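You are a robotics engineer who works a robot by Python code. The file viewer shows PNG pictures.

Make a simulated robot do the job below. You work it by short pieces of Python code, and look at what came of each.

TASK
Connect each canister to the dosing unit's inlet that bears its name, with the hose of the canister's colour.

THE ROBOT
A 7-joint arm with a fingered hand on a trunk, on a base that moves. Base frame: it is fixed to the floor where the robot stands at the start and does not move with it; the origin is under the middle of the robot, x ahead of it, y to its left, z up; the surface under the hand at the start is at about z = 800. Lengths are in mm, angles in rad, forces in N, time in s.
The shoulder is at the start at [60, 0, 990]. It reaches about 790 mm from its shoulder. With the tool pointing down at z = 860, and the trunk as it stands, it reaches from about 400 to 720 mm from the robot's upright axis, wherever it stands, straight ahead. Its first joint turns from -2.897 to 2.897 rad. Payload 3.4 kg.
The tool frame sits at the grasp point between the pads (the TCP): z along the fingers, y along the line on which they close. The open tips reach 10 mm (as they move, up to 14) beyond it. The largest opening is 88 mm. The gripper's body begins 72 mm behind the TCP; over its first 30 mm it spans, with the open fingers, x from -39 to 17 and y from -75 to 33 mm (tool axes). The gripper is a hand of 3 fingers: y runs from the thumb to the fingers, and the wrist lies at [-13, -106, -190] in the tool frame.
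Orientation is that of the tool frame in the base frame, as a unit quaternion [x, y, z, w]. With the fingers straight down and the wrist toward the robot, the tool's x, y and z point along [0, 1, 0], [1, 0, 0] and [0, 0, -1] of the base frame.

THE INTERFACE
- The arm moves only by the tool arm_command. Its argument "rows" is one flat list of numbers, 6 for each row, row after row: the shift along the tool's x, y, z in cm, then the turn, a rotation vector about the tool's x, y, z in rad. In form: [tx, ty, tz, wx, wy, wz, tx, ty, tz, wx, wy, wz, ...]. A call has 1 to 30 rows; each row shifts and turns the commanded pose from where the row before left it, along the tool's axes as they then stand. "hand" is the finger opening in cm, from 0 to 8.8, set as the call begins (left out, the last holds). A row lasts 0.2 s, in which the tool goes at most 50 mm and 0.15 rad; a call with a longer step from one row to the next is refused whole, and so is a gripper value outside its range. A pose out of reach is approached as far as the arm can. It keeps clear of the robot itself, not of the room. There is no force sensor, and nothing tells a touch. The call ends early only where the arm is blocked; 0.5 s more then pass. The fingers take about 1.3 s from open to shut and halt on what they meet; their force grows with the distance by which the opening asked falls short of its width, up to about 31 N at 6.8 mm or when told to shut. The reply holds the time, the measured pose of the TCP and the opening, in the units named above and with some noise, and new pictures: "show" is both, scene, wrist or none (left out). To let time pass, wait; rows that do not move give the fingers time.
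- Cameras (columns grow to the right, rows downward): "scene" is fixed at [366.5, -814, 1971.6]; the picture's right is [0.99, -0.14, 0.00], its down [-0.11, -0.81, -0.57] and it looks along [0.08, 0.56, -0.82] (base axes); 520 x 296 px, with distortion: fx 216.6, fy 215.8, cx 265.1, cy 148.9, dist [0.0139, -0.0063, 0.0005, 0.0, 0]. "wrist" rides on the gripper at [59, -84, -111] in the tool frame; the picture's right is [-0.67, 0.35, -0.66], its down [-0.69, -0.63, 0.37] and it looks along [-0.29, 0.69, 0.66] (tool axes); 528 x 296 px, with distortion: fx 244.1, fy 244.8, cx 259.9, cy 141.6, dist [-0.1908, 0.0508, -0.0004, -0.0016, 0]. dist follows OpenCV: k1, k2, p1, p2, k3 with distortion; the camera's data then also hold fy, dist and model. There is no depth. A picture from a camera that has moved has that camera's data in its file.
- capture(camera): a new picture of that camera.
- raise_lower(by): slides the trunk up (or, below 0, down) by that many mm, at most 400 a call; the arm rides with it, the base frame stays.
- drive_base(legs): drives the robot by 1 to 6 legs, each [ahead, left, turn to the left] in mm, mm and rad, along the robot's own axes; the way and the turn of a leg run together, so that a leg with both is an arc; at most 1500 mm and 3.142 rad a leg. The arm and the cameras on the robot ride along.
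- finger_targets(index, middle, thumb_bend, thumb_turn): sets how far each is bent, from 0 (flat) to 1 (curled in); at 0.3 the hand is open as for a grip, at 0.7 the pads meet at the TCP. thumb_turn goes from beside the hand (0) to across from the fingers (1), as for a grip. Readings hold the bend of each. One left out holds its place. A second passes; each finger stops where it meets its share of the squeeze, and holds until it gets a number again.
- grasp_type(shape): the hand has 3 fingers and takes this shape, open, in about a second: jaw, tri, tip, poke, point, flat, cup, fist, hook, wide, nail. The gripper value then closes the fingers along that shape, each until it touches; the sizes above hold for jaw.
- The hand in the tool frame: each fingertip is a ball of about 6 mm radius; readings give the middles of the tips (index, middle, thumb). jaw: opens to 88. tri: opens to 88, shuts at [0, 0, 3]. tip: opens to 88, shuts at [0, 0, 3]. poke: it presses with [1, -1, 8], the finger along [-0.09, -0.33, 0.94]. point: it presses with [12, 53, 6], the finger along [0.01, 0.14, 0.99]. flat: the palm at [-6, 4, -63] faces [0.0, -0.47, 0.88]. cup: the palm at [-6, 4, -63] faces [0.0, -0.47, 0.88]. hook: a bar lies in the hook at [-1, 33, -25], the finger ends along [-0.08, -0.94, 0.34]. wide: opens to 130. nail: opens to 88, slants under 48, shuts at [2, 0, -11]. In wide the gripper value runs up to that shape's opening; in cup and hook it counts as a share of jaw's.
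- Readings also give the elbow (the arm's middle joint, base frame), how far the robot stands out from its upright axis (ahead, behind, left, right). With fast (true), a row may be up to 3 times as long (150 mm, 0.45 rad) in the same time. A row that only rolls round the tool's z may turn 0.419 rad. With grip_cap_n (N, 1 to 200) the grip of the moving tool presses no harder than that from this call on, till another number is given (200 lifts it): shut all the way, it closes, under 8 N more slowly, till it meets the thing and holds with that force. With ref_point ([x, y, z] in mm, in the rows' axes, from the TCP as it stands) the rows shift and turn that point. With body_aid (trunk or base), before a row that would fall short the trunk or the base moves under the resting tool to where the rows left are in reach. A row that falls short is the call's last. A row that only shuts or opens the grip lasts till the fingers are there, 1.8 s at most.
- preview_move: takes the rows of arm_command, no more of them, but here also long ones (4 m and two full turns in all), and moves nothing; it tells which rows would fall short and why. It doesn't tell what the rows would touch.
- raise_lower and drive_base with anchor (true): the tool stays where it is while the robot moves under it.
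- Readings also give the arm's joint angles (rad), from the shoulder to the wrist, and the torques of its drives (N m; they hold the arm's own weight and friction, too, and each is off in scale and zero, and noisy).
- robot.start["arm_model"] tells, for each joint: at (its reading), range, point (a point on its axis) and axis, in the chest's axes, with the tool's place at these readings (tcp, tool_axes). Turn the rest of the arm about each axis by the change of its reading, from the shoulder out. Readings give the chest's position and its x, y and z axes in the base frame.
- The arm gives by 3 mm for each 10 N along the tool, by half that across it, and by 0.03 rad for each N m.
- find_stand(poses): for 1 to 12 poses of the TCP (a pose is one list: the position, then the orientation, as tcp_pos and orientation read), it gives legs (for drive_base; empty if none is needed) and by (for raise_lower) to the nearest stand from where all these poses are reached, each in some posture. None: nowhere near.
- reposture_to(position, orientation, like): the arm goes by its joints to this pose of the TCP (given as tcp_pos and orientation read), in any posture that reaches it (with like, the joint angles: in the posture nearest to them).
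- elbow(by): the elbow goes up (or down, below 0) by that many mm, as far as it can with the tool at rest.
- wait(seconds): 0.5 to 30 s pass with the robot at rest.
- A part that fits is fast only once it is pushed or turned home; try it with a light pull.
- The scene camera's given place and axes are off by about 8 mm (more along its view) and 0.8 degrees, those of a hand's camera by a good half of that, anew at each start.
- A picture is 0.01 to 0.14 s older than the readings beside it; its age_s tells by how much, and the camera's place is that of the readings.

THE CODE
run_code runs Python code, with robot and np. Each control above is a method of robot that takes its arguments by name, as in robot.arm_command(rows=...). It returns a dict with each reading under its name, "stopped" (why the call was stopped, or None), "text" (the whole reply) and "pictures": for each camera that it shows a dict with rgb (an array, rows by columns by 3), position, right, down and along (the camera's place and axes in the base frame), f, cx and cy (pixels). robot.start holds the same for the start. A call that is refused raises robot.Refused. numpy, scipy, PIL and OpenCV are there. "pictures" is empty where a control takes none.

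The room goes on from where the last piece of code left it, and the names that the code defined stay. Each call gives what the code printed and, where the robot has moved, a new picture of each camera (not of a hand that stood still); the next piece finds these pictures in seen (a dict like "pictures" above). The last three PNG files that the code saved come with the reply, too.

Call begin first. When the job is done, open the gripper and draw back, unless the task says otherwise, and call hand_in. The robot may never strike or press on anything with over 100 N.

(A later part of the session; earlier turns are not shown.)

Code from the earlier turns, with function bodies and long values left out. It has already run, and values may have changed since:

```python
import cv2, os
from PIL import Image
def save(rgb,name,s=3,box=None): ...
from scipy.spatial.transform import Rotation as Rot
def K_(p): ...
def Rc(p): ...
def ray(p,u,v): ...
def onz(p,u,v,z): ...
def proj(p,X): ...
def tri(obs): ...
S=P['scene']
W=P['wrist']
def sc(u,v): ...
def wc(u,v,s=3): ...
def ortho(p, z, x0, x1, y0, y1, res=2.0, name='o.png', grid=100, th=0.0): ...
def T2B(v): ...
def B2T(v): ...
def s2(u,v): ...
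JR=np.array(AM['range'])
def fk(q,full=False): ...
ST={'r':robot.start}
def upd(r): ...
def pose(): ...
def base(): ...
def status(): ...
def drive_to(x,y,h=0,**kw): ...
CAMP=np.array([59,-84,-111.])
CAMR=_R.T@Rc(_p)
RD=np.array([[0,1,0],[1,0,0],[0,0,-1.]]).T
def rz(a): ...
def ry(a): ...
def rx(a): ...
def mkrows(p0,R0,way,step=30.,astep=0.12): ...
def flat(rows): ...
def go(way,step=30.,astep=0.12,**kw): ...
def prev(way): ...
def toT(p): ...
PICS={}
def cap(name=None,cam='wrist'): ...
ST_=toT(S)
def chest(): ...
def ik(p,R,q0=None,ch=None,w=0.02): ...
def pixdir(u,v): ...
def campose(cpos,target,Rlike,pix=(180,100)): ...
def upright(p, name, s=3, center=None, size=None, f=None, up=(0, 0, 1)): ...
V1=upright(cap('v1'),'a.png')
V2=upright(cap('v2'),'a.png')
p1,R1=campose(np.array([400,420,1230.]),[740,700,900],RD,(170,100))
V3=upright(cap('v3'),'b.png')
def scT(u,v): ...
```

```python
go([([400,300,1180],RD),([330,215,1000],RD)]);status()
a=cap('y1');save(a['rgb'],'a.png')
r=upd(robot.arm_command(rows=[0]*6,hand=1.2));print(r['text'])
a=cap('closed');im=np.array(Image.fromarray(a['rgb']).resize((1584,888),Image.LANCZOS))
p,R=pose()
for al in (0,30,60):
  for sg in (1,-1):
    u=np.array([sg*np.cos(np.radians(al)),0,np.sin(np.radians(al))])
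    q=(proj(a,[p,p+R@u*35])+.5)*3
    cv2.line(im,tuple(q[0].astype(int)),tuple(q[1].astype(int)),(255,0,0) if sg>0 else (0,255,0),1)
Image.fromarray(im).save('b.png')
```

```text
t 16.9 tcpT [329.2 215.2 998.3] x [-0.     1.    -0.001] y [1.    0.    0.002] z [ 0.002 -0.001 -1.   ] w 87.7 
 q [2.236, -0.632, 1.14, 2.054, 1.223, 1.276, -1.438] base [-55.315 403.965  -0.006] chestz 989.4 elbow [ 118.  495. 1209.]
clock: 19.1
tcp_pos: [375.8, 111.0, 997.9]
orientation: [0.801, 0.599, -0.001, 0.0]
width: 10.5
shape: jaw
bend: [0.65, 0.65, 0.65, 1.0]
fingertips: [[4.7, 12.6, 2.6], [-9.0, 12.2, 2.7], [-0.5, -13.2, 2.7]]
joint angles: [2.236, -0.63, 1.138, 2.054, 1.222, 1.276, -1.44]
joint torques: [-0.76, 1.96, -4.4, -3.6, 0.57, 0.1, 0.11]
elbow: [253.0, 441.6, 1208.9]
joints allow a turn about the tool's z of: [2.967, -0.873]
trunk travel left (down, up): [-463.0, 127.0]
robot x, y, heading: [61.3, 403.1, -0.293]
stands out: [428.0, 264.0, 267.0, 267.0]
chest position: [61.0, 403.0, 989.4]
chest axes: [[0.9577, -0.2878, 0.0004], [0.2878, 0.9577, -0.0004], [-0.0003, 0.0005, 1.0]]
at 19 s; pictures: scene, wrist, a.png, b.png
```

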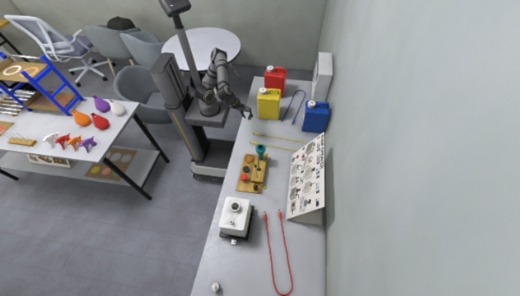

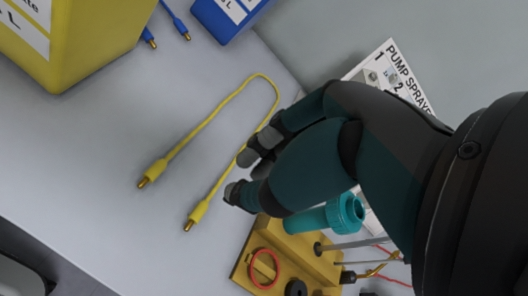

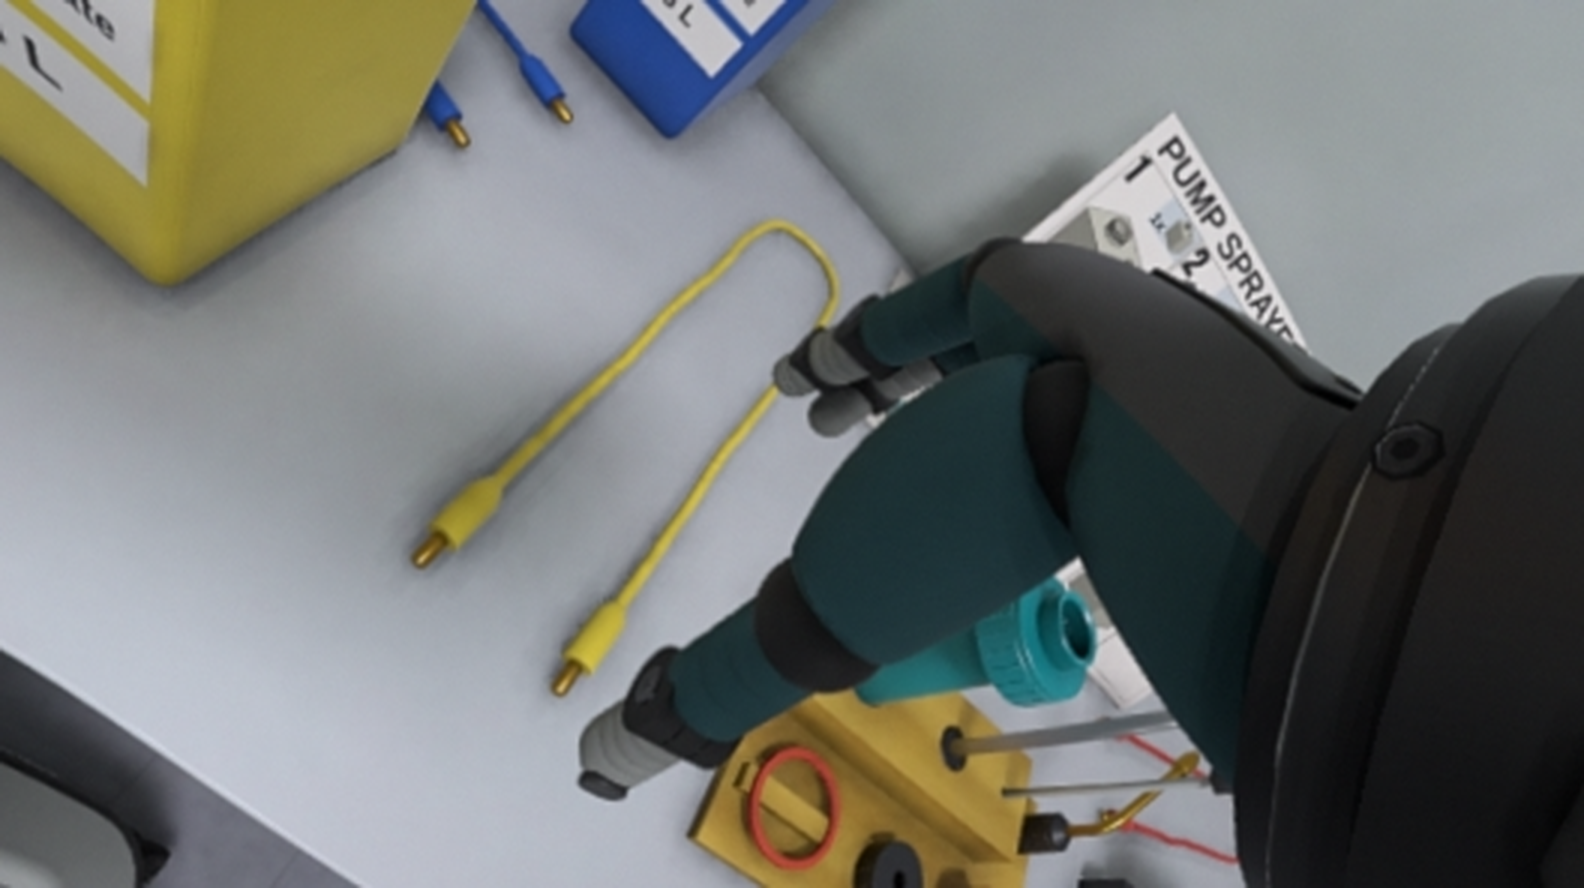

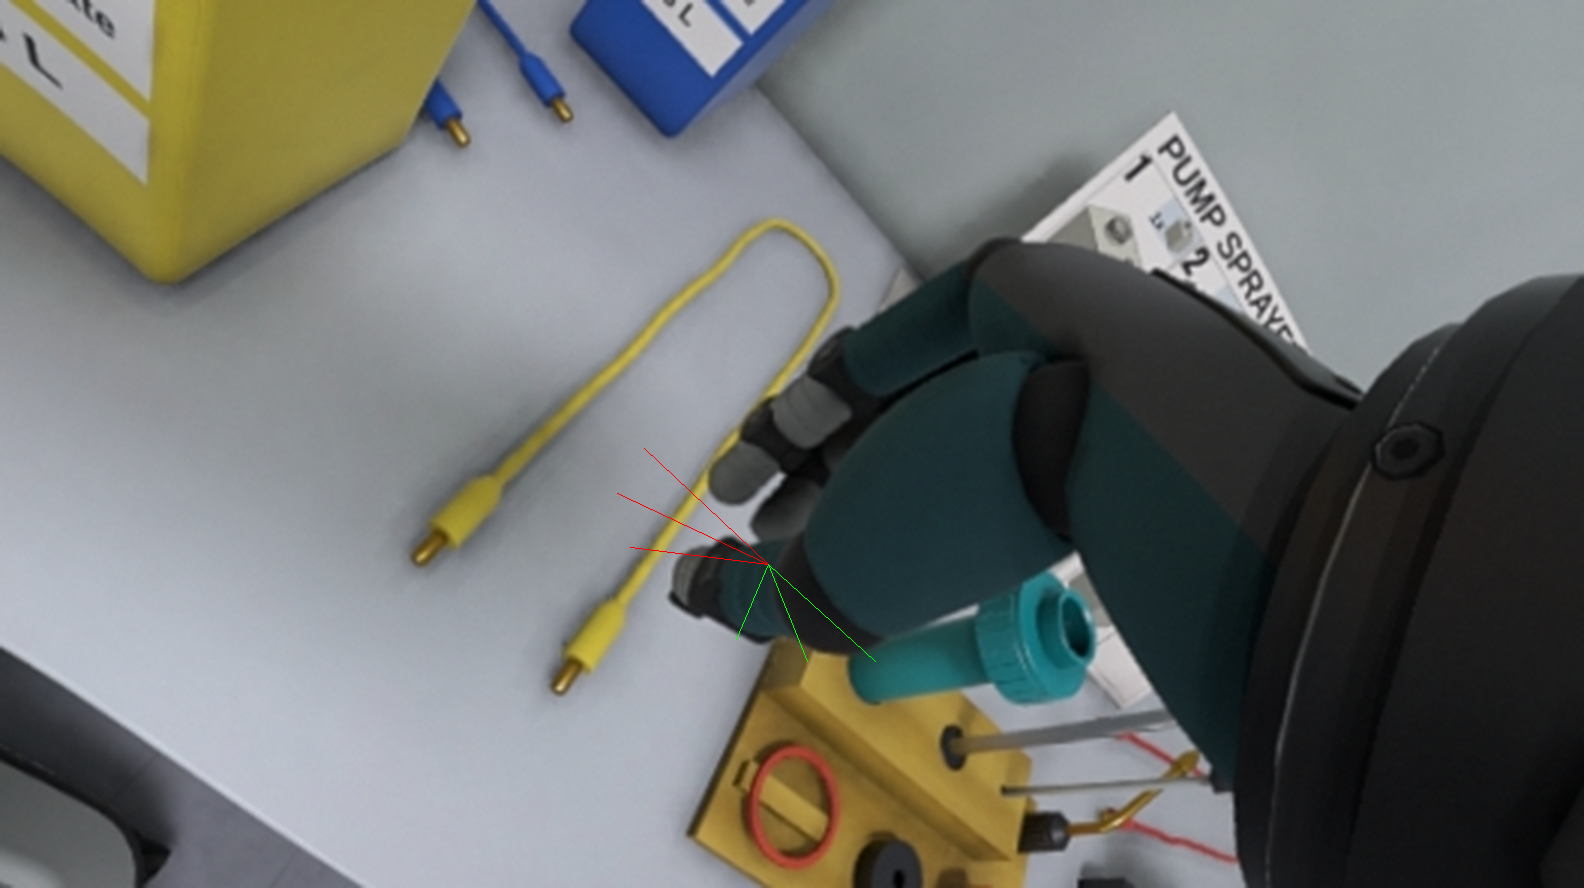

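```python
go([([380,225,900],RD)],hand=8.8);status()
a=cap('y2');save(a['rgb'],'a.png')
go([([400,270,900],rz(-50)@RD)]);status()
a=cap('y3');save(a['rgb'],'b.png')
ims=[ortho(PICS[k],807,330,450,140,290,0.25,None,10) for k in('y1','y2','y3')]
Image.fromarray(np.hstack(ims)).save('c.png')
```

```text
t 20.4 tcpT [381.5 225.2 899.2] x [-0.     1.    -0.002] y [ 1.     0.    -0.001] z [-0.001 -0.002 -1.   ] w 86.3 
 q [2.443, -0.641, 1.6, 2.107, 1.447, 1.004, -1.56] base [-55.315 403.965  -0.006] chestz 989.1 elbow [ 149.  477. 1196.]
t 22.7 tcpT [396.4 271.2 899.2] x [ 0.767  0.641 -0.   ] y [ 0.641 -0.767  0.002] z [ 0.001 -0.002 -1.   ] w 86.3 
 q [2.018, -1.15, 1.386, 2.154, 1.264, 0.853, -0.241] base [-55.287 403.869  -0.006] chestz 989.5 elbow [ 139.  600. 1100.]
at 23 s; pictures: scene, wrist, a.png, b.png, c.png
```

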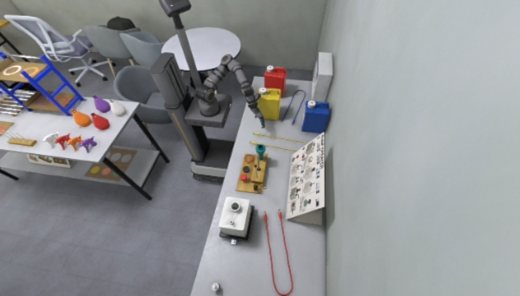

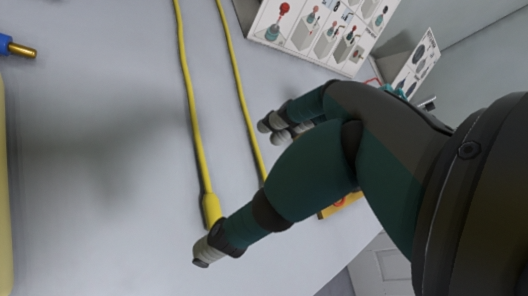

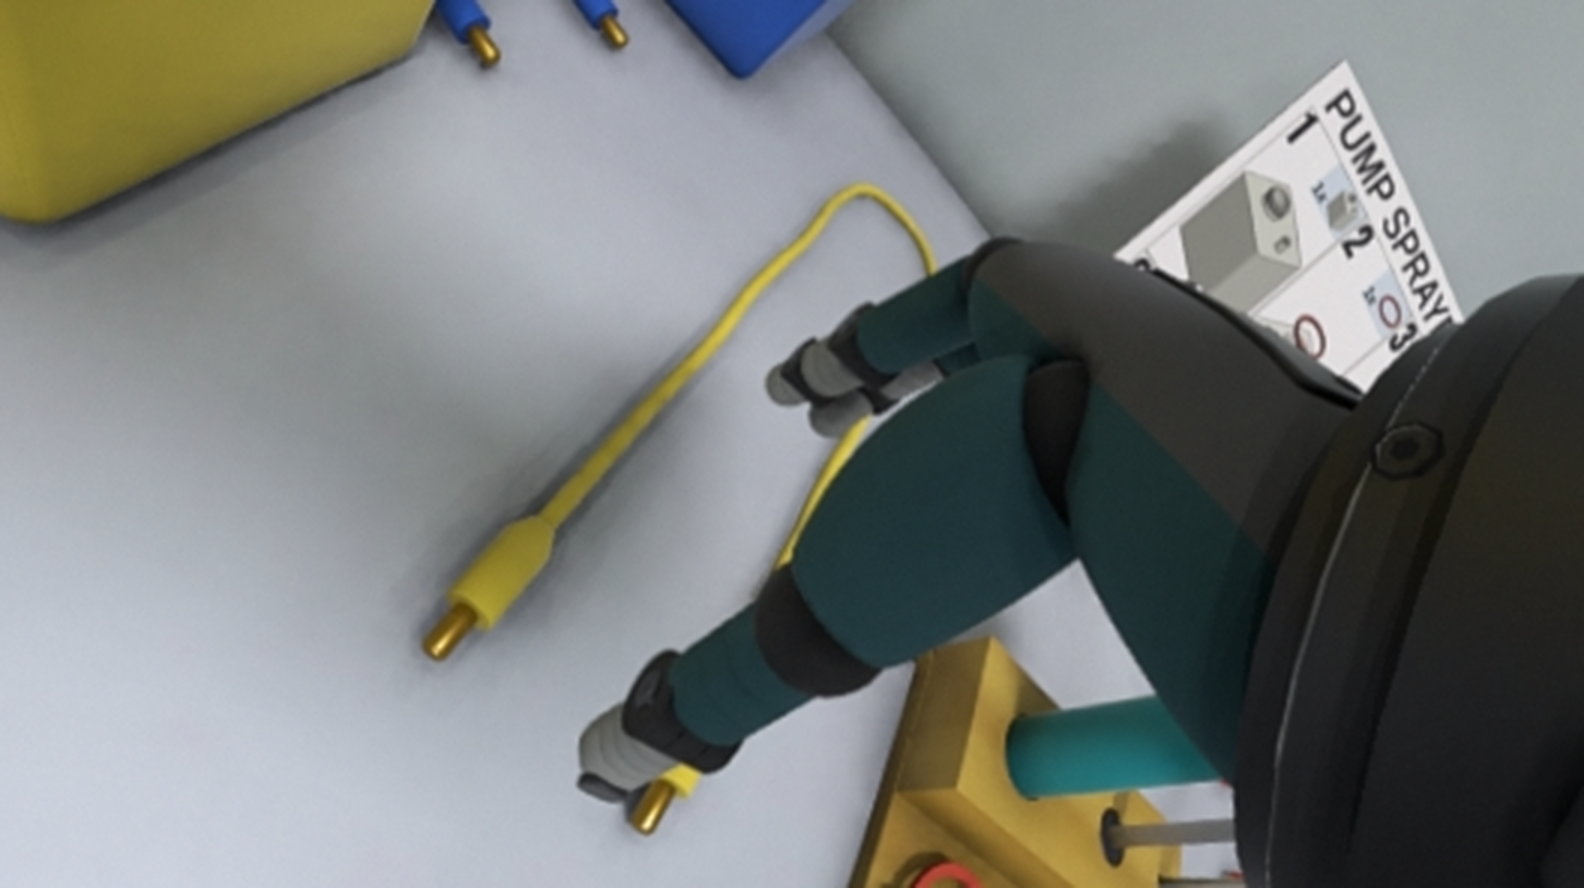

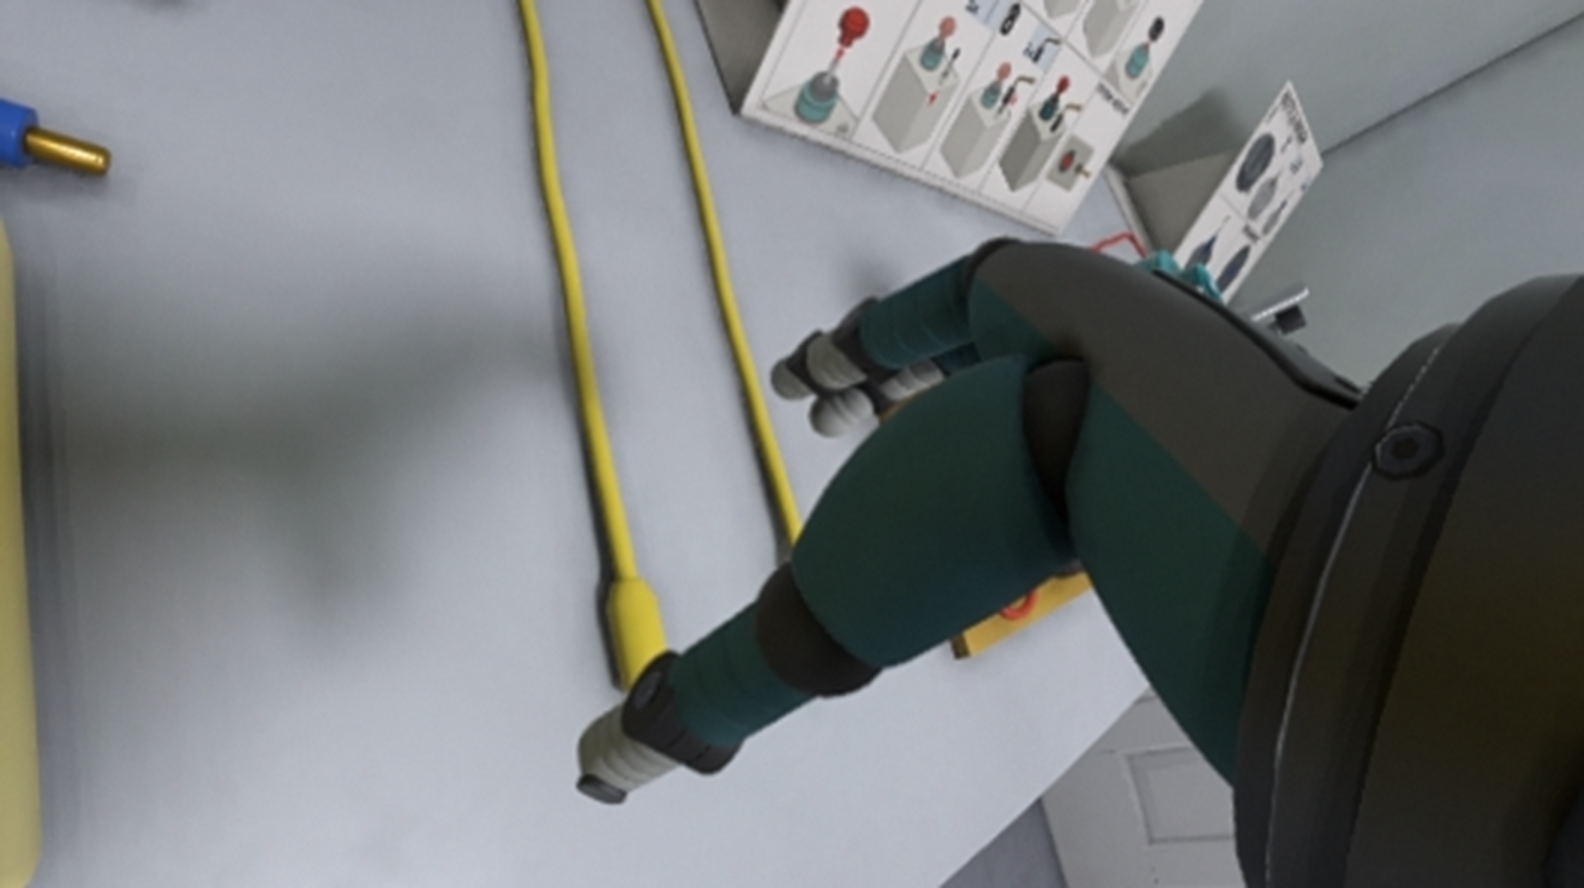

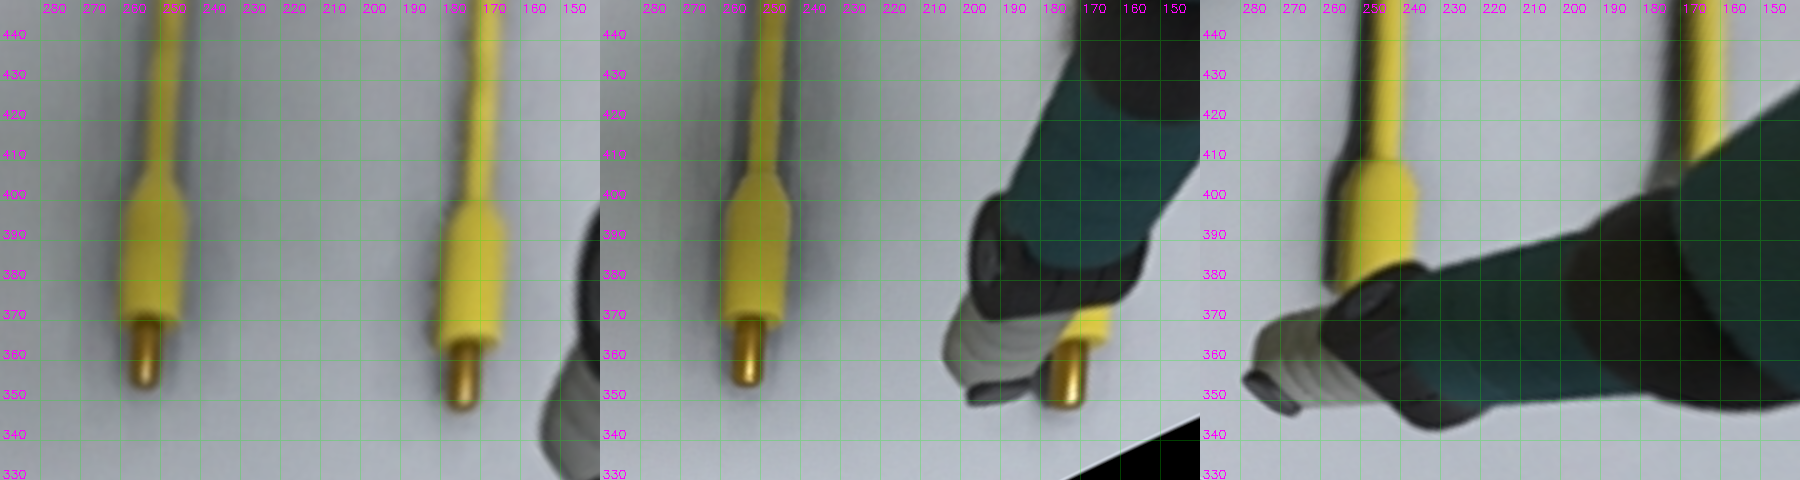

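```python
OBS=dict(table=([248,-1500,760],[850,880,800]),wall=([850,-2000,0],[1000,2000,2500]),unit=([745,597,800],[850,857,1085]),
 red=([385,640,800],[530,760,1000]),redtop=([392,665,1000],[520,725,1042]),yel=([372,398,800],[512,508,1000]),yeltop=([376,428,1000],[505,476,1042]),
 blue=([693,316,800],[840,416,1000]),bluetop=([696,345,1000],[830,393,1042]),kit=([335,-185,800],[500,95,850]),kittop=([395,-160,800],[505,85,965]),card=([635,-310,800],[830,115,900]),card2=([700,-310,900],[830,115,1020]),tank=([300,-450,800],[455,-270,1020]))
def sdbox(P_,b):
    lo,hi=np.array(b[0],float),np.array(b[1],float);d=np.maximum(lo-P_,P_-hi)
    return np.linalg.norm(np.maximum(d,0),axis=1)+np.minimum(d.max(1),0)
AX7=np.array([0,.603,.798]);WR=np.array([-13,-106,-190.])
def handsph(op=30):
    h=op/2+6
    L=[(WR,50,'wrist'),(WR+AX7*45,45,'w2'),(WR+AX7*90,42,'cuff'),(np.array([-11,-25,-85]),29,'body'),(np.array([-11,5,-75]),28,'body2'),(np.array([62,-92,-119.]),20,'cam'),
       (np.array([0,-40,-60.]),20,'thb'),(np.array([0,-(h+40)/2-6,-30.]),13,'th'),(np.array([0,25,-55.]),20,'kn'),(np.array([0,(h+35)/2+6,-25.]),15,'fi')]
    return L
def clear(p,R,q=None,ch=None,op=30,n=3,skip=()):
    L=[(np.array(p)+R@c,r,nm) for c,r,nm in handsph(op)]
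    if q is not None:
        cp,cR=ch if ch is not None else chest();_,_,pts,_=fk(q,True);pts=pts@cR.T+cp
        for t in np.linspace(0,1,6):
            L.append((pts[1]*(1-t)+pts[3]*t,62,'upper'));L.append((pts[3]*(1-t)+pts[5]*t,55,'fore'))
    C=np.array([l[0] for l in L]);r=np.array([l[1] for l in L]);out=[]
    for k,b in OBS.items():
        if k in skip: continue
        d=sdbox(C,b)-r;i=d.argmin();out.append((round(float(d[i])),k,L[i][2]))
    return sorted(out)[:n]
def check(way,ch=None,q0=None,start=None,op=30,skip=(),verbose=True):
    p,R=start or pose();q=np.array(ST['r']['joint angles'] if q0 is None else q0);res=[]
    for p1,R1 in way:
        p1=p if p1 is None else np.array(p1,float);R1=R if R1 is None else R1
        rv=Rot.from_matrix(R.T@R1).as_rotvec();n=max(1,int(max(np.linalg.norm(p1-p)/30,np.linalg.norm(rv)/.15)));worst=(999,);em=0
        for i in range(1,n+1):
            pi=p+(p1-p)*i/n;Ri=R@Rot.from_rotvec(rv*i/n).as_matrix();q,e=ik(pi,Ri,q,ch);em=max(em,e)
            worst=min(worst,clear(pi,Ri,q,ch,op,1,skip)[0])
        if verbose: print('  ->',p1.round(0),'ikerr',round(em,1),'q',q.round(2),'worst',worst)
        res.append((em,worst,q));p,R=p1,R1
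    return res
def gripR(u,up,alpha):
    # tool pose for a plug along u; 'up' = the side on which the hand is; plug toward tool +x, hand leaning back by alpha
    u=np.array(u,float);u/=np.linalg.norm(u);up=np.array(up,float);up-=u*(up@u);up/=np.linalg.norm(up);a=np.radians(alpha)
    x=u*np.cos(a)+up*np.sin(a);z=u*np.sin(a)-up*np.cos(a);return np.array([x,np.cross(z,x),z]).T
def chat(x,y,z,h=0): return np.array([x,y,z],float),rz(np.degrees(h))
def iks(p,R,ch,n=12):
    rng=np.random.default_rng(0);out=[]
    for i in range(n):
        q0=np.array([rng.uniform(-2,2),rng.uniform(-1.2,1.2),rng.uniform(-1.5,1.5),1.5,rng.uniform(-2,2),rng.uniform(-1.5,1.5),rng.uniform(-2.5,2.5)])
        q,e=ik(p,R,q0,ch)
        if e<0.5: out.append((round(float(np.minimum(q-JR[:,0],JR[:,1]-q).min()),2),q.round(2),clear(p,R,q,ch)))
    return sorted(out,key=lambda t:-t[0])
# cuff radius from the picture
for uv in [(412,250),(425,180),(470,115)]:
    d=pixdir(*uv);nn=np.cross(d,AX7);print('cuff',abs((CAMP-WR)@nn)/np.linalg.norm(nn))
for roll in(0,30,60):
  R=gripR([1,0,0],rx(roll)@[0,0,1],33)
  for y in (801,653):
    s=iks([727,y,912],R,chat(0,560,1100));print(roll,y,len(s),s[:2])
```

```text
cuff 12.250331792012165
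cuff 10.587916878275273
cuff 31.682897431284285
0 801 0 []
0 653 0 []
30 801 0 []
30 653 10 [(0.63, array([-0.3 ,  1.23, -0.29,  0.66, -0.03,  0.86,  2.16]), [(11, 'unit', 'cam'), (19, 'redtop', 'fore'), (56, 'red', 'fore')]), (0.62, array([-0.13,  1.22,  0.18,  0.66, -0.55,  0.9 ,  2.32]), [(11, 'unit', 'cam'), (20, 'redtop', 'fore'), (56, 'red', 'fore')])]
60 801 6 [(0.21, array([-0.24,  1.48,  0.38,  0.24, -0.22,  0.91,  2.28]), [(-13, 'redtop', 'fore'), (11, 'unit', 'cam'), (29, 'red', 'fore')]), (0.21, array([-0.28,  1.47,  0.05,  0.24,  0.13,  0.9 ,  2.23]), [(-13, 'redtop', 'fore'), (11, 'unit', 'cam'), (29, 'red', 'fore')])]
60 653 11 [(0.77, array([ 0.19,  1.23,  0.54,  0.81, -0.26,  0.72,  2.06]), [(14, 'unit', 'cam'), (51, 'yeltop', 'fore'), (64, 'redtop', 'fore')]), (0.77, array([-0.01,  1.17,  0.03,  0.81,  0.38,  0.73,  1.81]), [(14, 'unit', 'cam'), (58, 'redtop', 'fore'), (65, 'yeltop', 'fore')])]
at 23 s; pictures: none, as the robot has not moved
```

```python
way=[([380,240,1000],RD),([300,240,1150],RD)]
check(way);go(way)
r=upd(robot.raise_lower(by=120));status()
r=drive_to(-150,400);status()
p1,R1=campose(np.array([60,750,950.]),[300,700,400],RD,(150,150));print(p1,R1.T)
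way=[([200,600,1200],RD),(p1,R1)];check(way);prev(way)
```

```text
-> [ 380.  240. 1000.] ikerr 0.0 q [ 2.18 -0.56  1.28  1.95  1.17  1.13 -1.26] worst (27, 'yel', 'cam')
  -> [ 300.  240. 1150.] ikerr 0.0 q [ 2.08 -0.57  0.81  1.67  1.02  1.61 -1.13] worst (152, 'yel', 'fi')
t 27.9 tcpT [ 303.5  239.7 1269.6] x [-0.003  1.     0.002] y [1.    0.003 0.001] z [ 0.001  0.002 -1.   ] w 86.3 
 q [2.065, -0.552, 0.817, 1.669, 1.011, 1.59, -1.124] base [-55.315 403.965  -0.006] chestz 1109.0 elbow [  82.  492. 1344.]
t 29.4 tcpT [ 207.4  237.7 1270.4] x [-0.009  1.    -0.001] y [1.    0.009 0.004] z [ 0.004 -0.001 -1.   ] w 86.3 
 q [2.066, -0.55, 0.817, 1.665, 1.011, 1.592, -1.122] base [-147.003  398.799    0.004] chestz 1109.1 elbow [ -11.  489. 1344.]
[134.183 679.311 838.833] [[ 0.037  0.996 -0.078]
 [ 0.997 -0.042 -0.064]
 [-0.067 -0.076 -0.995]]
  -> [ 200.  600. 1200.] ikerr 0.0 q [ 1.39 -1.46  0.69  1.93  1.3   1.72 -0.33] worst (232, 'yeltop', 'fi')
  -> [134. 679. 839.] ikerr 0.0 q [ 0.8  -1.45  1.86  2.2   1.39  0.72  0.31] worst (85, 'table', 'fi')
every row is in reach
fingertips at the last pose, as now bent (base frame): [[368.0, 602.0, 833.0], [366.0, 588.0, 834.0], [273.0, 630.0, 842.0]]
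at 29 s; pictures: scene, wrist
```

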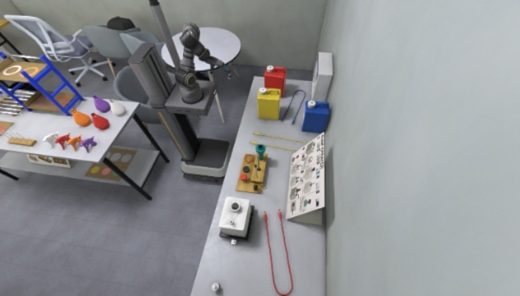

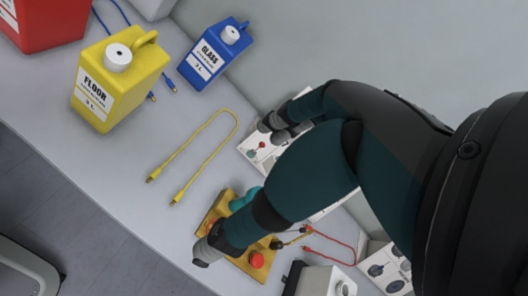

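```python
cap('h1')
p1,R1=campose(np.array([60,720,1050.]),[300,680,400],RD,(150,150))
way=[([200,600,1200],RD),(p1,R1)];check(way);go(way);status()
U1=upright(cap('under1'),'a.png',2.2)
```

```text
-> [ 200.  600. 1200.] ikerr 0.0 q [ 1.39 -1.46  0.69  1.93  1.3   1.72 -0.33] worst (232, 'yeltop', 'fi')
  -> [128. 653. 933.] ikerr 0.0 q [ 0.72 -1.46  1.51  2.34  1.33  1.02  0.13] worst (160, 'table', 'fi')
t 37.0 tcpT [127.4 651.4 933.5] x [ 0.026  0.998 -0.057] y [ 0.993 -0.032 -0.115] z [-0.117 -0.054 -0.992] w 86.3 
 q [-0.119, 0.265, 1.002, 2.347, -1.131, 0.808, 1.979] base [-146.975  398.703    0.004] chestz 1109.4 elbow [  -9.  436. 1357.]
at 37 s; pictures: scene, wrist, a.png
```

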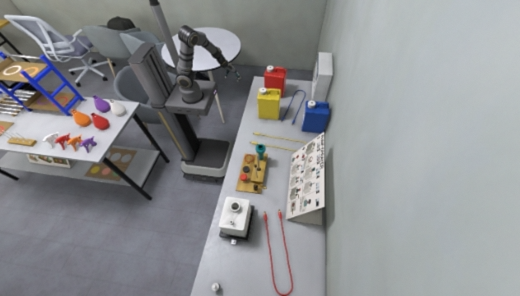

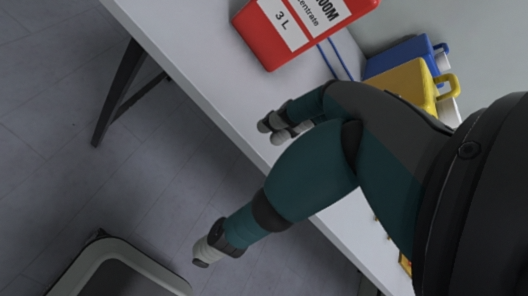

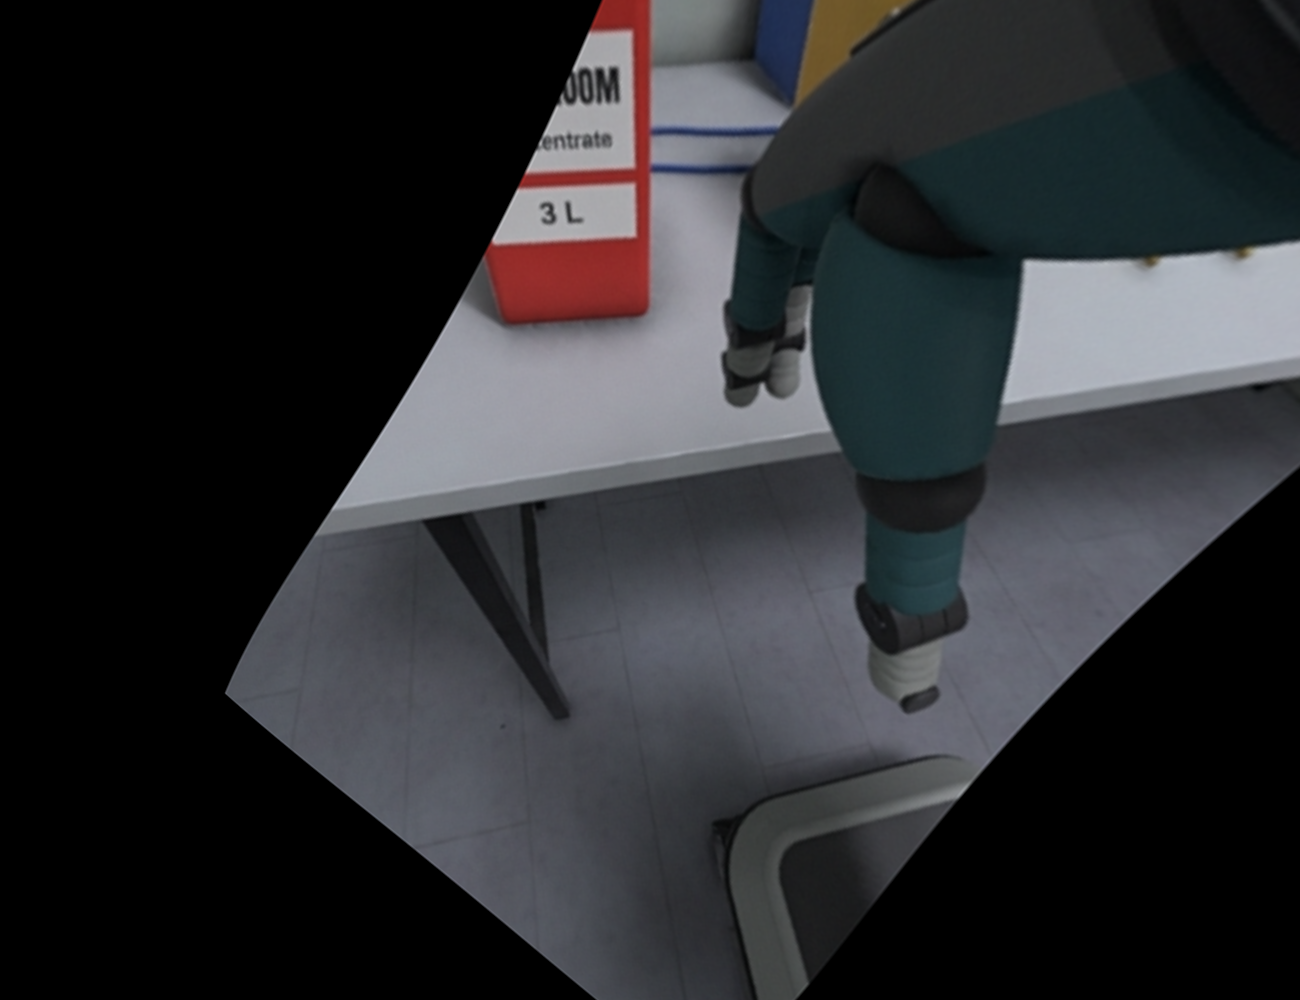

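```python
print(onz(U1,569,716,0),onz(U1,552,718,0),onz(U1,1256,388,0))
print('tray',[B2T(onz(S,u,v,109+847)) for u,v in [(216,84),(208,111)]])
save(seen['scene']['rgb'],'a.png',6,(130,0,290,200))
ch=chat(100,520,1110)
for roll in(0,30,45):
  R=gripR([1,0,0],rx(roll)@[0,0,1],33)
  for y in (801,727,653):
    q,e=ik([727,y,912],R,[0,1,0,1,0,1,2],ch);print(roll,y,q.round(2),round(e,1),clear([727,y,912],R,q,ch))
```

```text
[309.901 820.058   0.   ] [312.991 851.295   0.   ] [  766.148 -1133.905     0.   ]
tray [array([ 40.939, 531.867, 956.   ]), array([ 64.542, 261.927, 956.   ])]
0 801 [-0.75  1.52 -0.31  0.24 -0.53  1.43  2.56] 14.9 [(-12, 'redtop', 'fore'), (17, 'unit', 'fi'), (25, 'red', 'fore')]
0 727 [-0.77  1.24 -0.4   0.81 -0.5   1.17  2.62] 0.0 [(11, 'unit', 'cam'), (25, 'redtop', 'fore'), (45, 'red', 'fore')]
0 653 [-0.76  1.07 -0.46  1.18 -0.55  0.93  2.64] 0.0 [(11, 'unit', 'cam'), (12, 'redtop', 'fore'), (43, 'red', 'fore')]
30 801 [-0.7   1.1  -0.24  0.94 -0.26  0.87  2.66] 0.0 [(11, 'unit', 'cam'), (47, 'redtop', 'fore'), (70, 'red', 'fore')]
30 727 [-0.63  0.93 -0.28  1.25 -0.26  0.68  2.57] 0.0 [(11, 'unit', 'cam'), (38, 'redtop', 'fore'), (72, 'red', 'w2')]
30 653 [-0.53  0.83 -0.3   1.44 -0.23  0.54  2.44] 0.0 [(11, 'unit', 'cam'), (42, 'redtop', 'fore'), (72, 'red', 'w2')]
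45 801 [-0.6   0.97 -0.16  1.16 -0.09  0.6   2.55] 0.0 [(11, 'unit', 'cam'), (37, 'redtop', 'fore'), (71, 'red', 'fore')]
45 727 [-0.46  0.85 -0.13  1.38 -0.05  0.48  2.39] 0.0 [(11, 'unit', 'cam'), (40, 'redtop', 'fore'), (71, 'red', 'w2')]
45 653 [-0.27  0.77 -0.06  1.51 -0.02  0.4   2.2 ] 0.0 [(11, 'unit', 'cam'), (57, 'redtop', 'fore'), (72, 'red', 'w2')]
at 37 s; pictures: a.png
```

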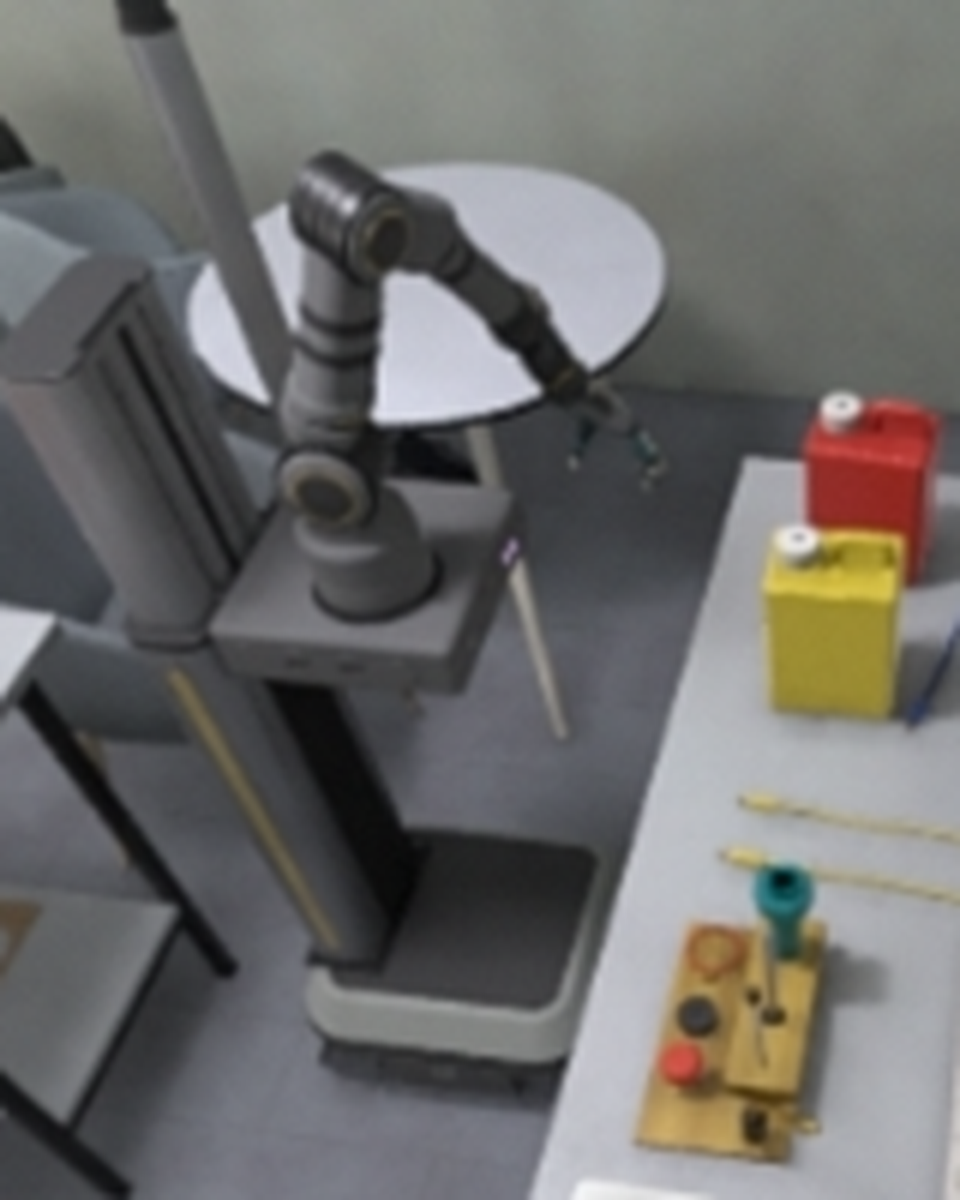

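```python
way=[([130,620,1200],RD),([300,480,1250],RD)];check(way);go(way)
r=drive_to(90,515);status()
def RU(roll=30,alpha=33): return gripR([1,0,0],rx(roll)@[0,0,1],alpha)
way=[([600,600,1200],rz(-45)@RD),([660,680,1100],RU(30,20)),([680,700,1000],RU())];check(way);prev(way)
```

```text
-> [ 130.  620. 1200.] ikerr 0.0 q [-0.35 -0.5   0.49  2.01 -0.26  1.15  0.9 ] worst (191, 'table', 'fi')
  -> [ 300.  480. 1250.] ikerr 0.0 q [-0.24 -0.19 -0.    1.65 -0.16  1.05  0.27] worst (222, 'yeltop', 'fi')
t 43.0 tcpT [ 547.4  590.  1247.3] x [0.01  1.    0.002] y [ 1.    -0.01  -0.006] z [-0.006  0.002 -1.   ] w 86.4 
 q [-0.112, -0.159, 0.101, 1.627, -0.129, 1.051, 0.248] base [ 95.55  514.909  -0.008] chestz 1108.9 elbow [ 145.  514. 1371.]
  -> [ 600.  600. 1200.] ikerr 0.0 q [-0.23  0.2   0.21  1.39 -0.66  1.35  1.29] worst (171, 'unit', 'fi')
  -> [ 660.  680. 1100.] ikerr 0.0 q [-0.27  0.49  0.17  1.26 -0.35  1.22  2.26] worst (80, 'unit', 'fi')
  -> [ 680.  700. 1000.] ikerr 0.0 q [-0.43  0.59  0.04  1.5  -0.56  0.8   2.7 ] worst (64, 'redtop', 'cuff')
every row is in reach
fingertips at the last pose, as now bent (base frame): [[844.0, 437.0, 976.0], [834.0, 442.0, 969.0], [864.0, 521.0, 1025.0]]
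at 43 s; pictures: scene, wrist
```

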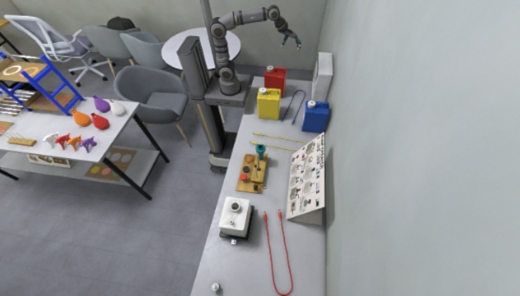

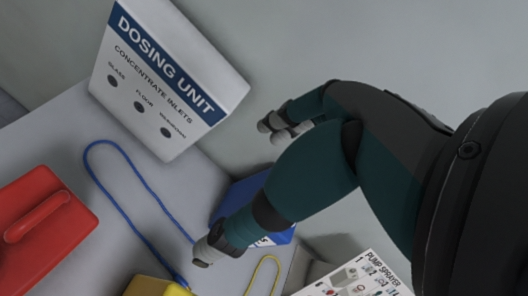

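```python
def safe_go(way,minc=25,op=30,skip=(),**kw):
    res=check(way,op=op,skip=skip,verbose=False)
    w=min(r[1] for r in res);e=max(r[0] for r in res)
    if w[0]<minc or e>3: print('NOT GOING',w,e);return None
    r=go(way,**kw);p,R=pose();c=clear(p,R,r['joint angles'],op=op,n=1,skip=skip)
    return r
def hcap(name):
    robot.wait(seconds=0.5);return cap(name)
hcap('c0')
upd(robot.arm_command(rows=[0]*6,hand=1.5))
L=[([640,700,1050],RD),([650,700,960],rz(10)@RD),([650,640,960],rz(35)@RD),([660,700,1000],rz(-40)@RD),([680,720,980],RU(30,33)),([690,727,925],RU(30,33))]
for i,(p1,R1) in enumerate(L):
    r=safe_go([(p1,R1)]);print(i,pose()[0].round(1),ST['r']['joint angles'])
    if r: hcap('c%d'%(i+1))
def sheet(keys,name,cols=2,s=1.5):
    ims=[np.array(Image.fromarray(PICS[k]['rgb']).resize((int(528*s),int(296*s)),Image.LANCZOS)) for k in keys if k in PICS]
    while len(ims)%cols: ims.append(ims[0]*0)
    Image.fromarray(np.vstack([np.hstack(ims[i:i+cols]) for i in range(0,len(ims),cols)])).save(name)
sheet(['c%d'%i for i in range(1,7)],'a.png')
```

```text
0 [ 641.9  700.1 1051. ] [-0.293, 0.372, 0.169, 1.635, -0.564, 0.613, 0.806]
1 [648.7 698.5 960.1] [-0.26, 0.532, 0.15, 1.717, -0.63, 0.312, 0.728]
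NOT GOING (23, 'redtop', 'cam') 0.0005877224729784255
2 [648.7 698.5 960.1] [-0.26, 0.532, 0.15, 1.717, -0.63, 0.312, 0.728]
3 [660.7 701.9 999.9] [-0.668, 0.684, -0.187, 1.335, -0.597, 0.979, 1.534]
4 [680.2 719.4 979.4] [-0.74, 0.677, -0.332, 1.463, -0.269, 0.735, 2.576]
5 [691.2 726.5 924.3] [-0.695, 0.824, -0.283, 1.398, -0.297, 0.656, 2.634]
at 58 s; pictures: scene, wrist, a.png
```

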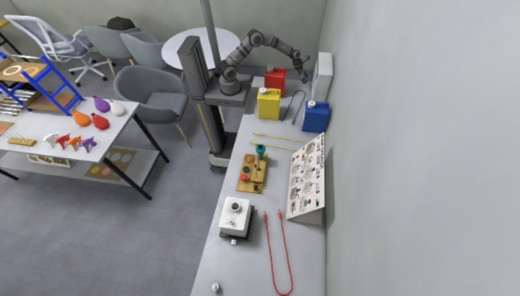

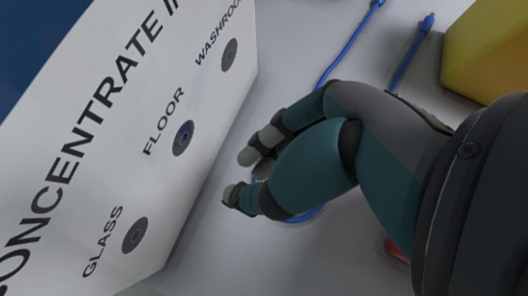

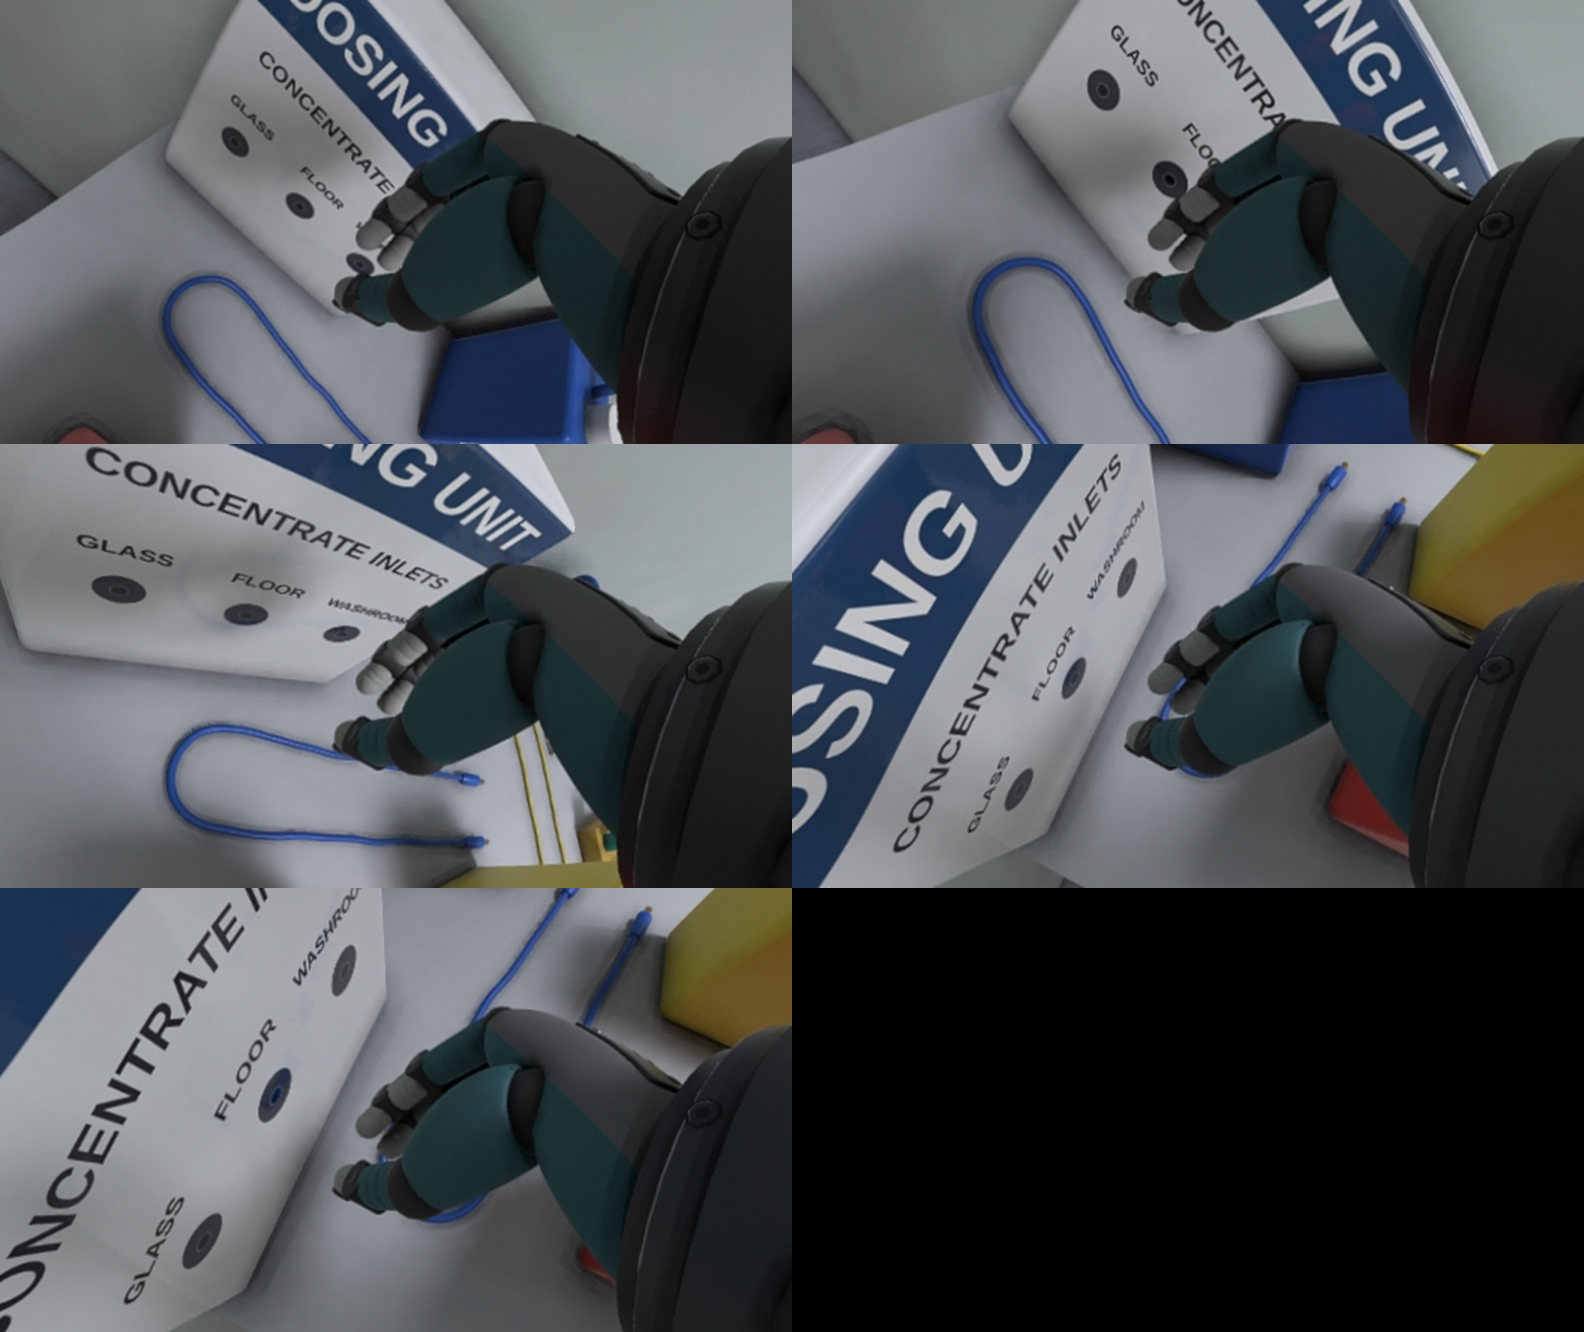

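```python
def fproj(p,X):
    cc=(np.atleast_2d(X)-np.array(p['position']))@Rc(p)
    xn=cc[:,:2]/np.maximum(cc[:,2:],1e-6);r2=(xn**2).sum(1)
    k1,k2,p1,p2,k3=p['dist'];f=1+k1*r2+k2*r2**2
    xd=xn[:,0]*f+2*p1*xn[:,0]*xn[:,1]+p2*(r2+2*xn[:,0]**2);yd=xn[:,1]*f+p1*(r2+2*xn[:,1]**2)+2*p2*xn[:,0]*xn[:,1]
    return np.stack([xd*p['f']+p['cx'],yd*p['fy']+p['cy']],1)
def patch(p,c,e1,e2,half=25,res=0.2,half2=None):
    g=np.arange(-half,half+1e-6,res);g2=g if half2 is None else np.arange(-half2,half2+1e-6,res);A,B=np.meshgrid(g,g2)
    X=np.array(c,float)+A[...,None]*np.array(e1)+B[...,None]*np.array(e2)
    uv=fproj(p,X.reshape(-1,3)).reshape(A.shape+(2,)).astype(np.float32)
    return cv2.remap(p['rgb'],uv[...,0],uv[...,1],cv2.INTER_CUBIC),X
def disc(p,c,e1=(0,-1,0),e2=(0,0,-1),half=22,rad=13):
    c=np.array(c,float)
    for it in range(2):
        im,X=patch(p,c,e1,e2,half);g=im.astype(float).mean(2)
        n=g.shape[0];cc=g[n//2-15:n//2+15,n//2-15:n//2+15]
        lo=np.percentile(g,5) if rad>8 else np.percentile(g,0.7);hi=np.percentile(g,75);m=(g<(lo+hi)/2).astype(np.uint8)
        cs,_=cv2.findContours(m,cv2.RETR_EXTERNAL,cv2.CHAIN_APPROX_NONE)
        cs=[k for k in cs if len(k)>30]
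        if not cs: return None
        k=min(cs,key=lambda k:np.linalg.norm(k[:,0].mean(0)-n/2)+abs(np.sqrt(cv2.contourArea(k)/np.pi)-rad*5))
        (u,v),(a,b),_=cv2.fitEllipse(k)
        c=X[0,0]+u*0.2*np.array(e1)+v*0.2*np.array(e2)
    return c,(a*.2,b*.2),fproj(p,c)[0],im
INL=dict(glass=np.array([745.2,801,912.5]),floor=np.array([745.2,727.4,912.3]),wash=np.array([745.2,653,912.1]))
obs=[];ims=[]
for k in ['v1','v2','v3','c0','c1','c2','c4','c5','c6']:
    row=[]
    for n,c in INL.items():
        d=disc(PICS[k],c)
        if d is None: row.append(np.zeros((221,221,3),np.uint8));continue
        row.append(d[3]);ok=abs(d[1][0]-d[1][1])<2.5 and 22<d[1][0]<29
        print(k,n,(d[0]-c).round(1),np.round(d[1],1),ok)
        if ok: obs.append((k,n,d[2]))
    ims.append(np.vstack(row))
Image.fromarray(np.hstack(ims)).save('a.png')
```

```text
v1 glass [ 0.   7.8 10.8] [38.  45.3] False
v1 floor [ 0.  -1.   0.5] [26.6 27.1] True
v1 wash [ 0.  -0.8  0.3] [26.7 26.9] True
v2 glass [0.  0.7 0.5] [26.5 27. ] True
v2 floor [ 0. -0. -0.] [26.7 27.2] True
v2 wash [ 0.   0.3 -0.3] [26.7 27. ] True
v3 glass [0.  0.8 0.5] [26.4 26.8] True
v3 floor [ 0.   0.2 -0.2] [26.4 27.4] True
v3 wash [ 0.  -0.1 -0.4] [26.8 27.3] True
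c0 glass [ 0.  -2.1  6.2] [26.1 26.7] True
c0 floor [ 0.  -1.7  4.8] [26. 27.] True
c0 wash [ 0.  -0.7  3.3] [26.  27.1] True
c1 glass [ 0.  -1.7  3.7] [26.6 27.2] True
c1 floor [ 0.  -1.1  2.8] [26.7 27.3] True
c1 wash [  0.  -12.8  -0.3] [43.1 46.5] False
c2 glass [ 0.  -1.9 -2. ] [27.1 27.5] True
c2 floor [  0.  -13.8  -1.2] [42.4 46.3] False
c2 wash [ 0.  -8.3 -4.1] [3.2 3.8] False
c4 glass [ 0.  -3.   9.1] [25.8 26.1] True
c4 floor [0.  0.2 8.2] [26.  26.7] True
c4 wash [0.  3.5 7.4] [25.9 26.1] True
c5 glass [  0.  -19.5  21.5] [23.8 25.1] True
c5 floor [  0.  -13.4  19.6] [24.5 25.2] True
c5 wash [ 0.  -7.9 17.7] [24.8 25.6] True
c6 glass [  0.  -19.2  17.7] [23.8 24.6] True
c6 floor [  0.  -12.2  16.4] [23.9 25. ] True
c6 wash [ 0.  -5.8 14.8] [24.6 25.5] True
at 58 s; pictures: a.png
```

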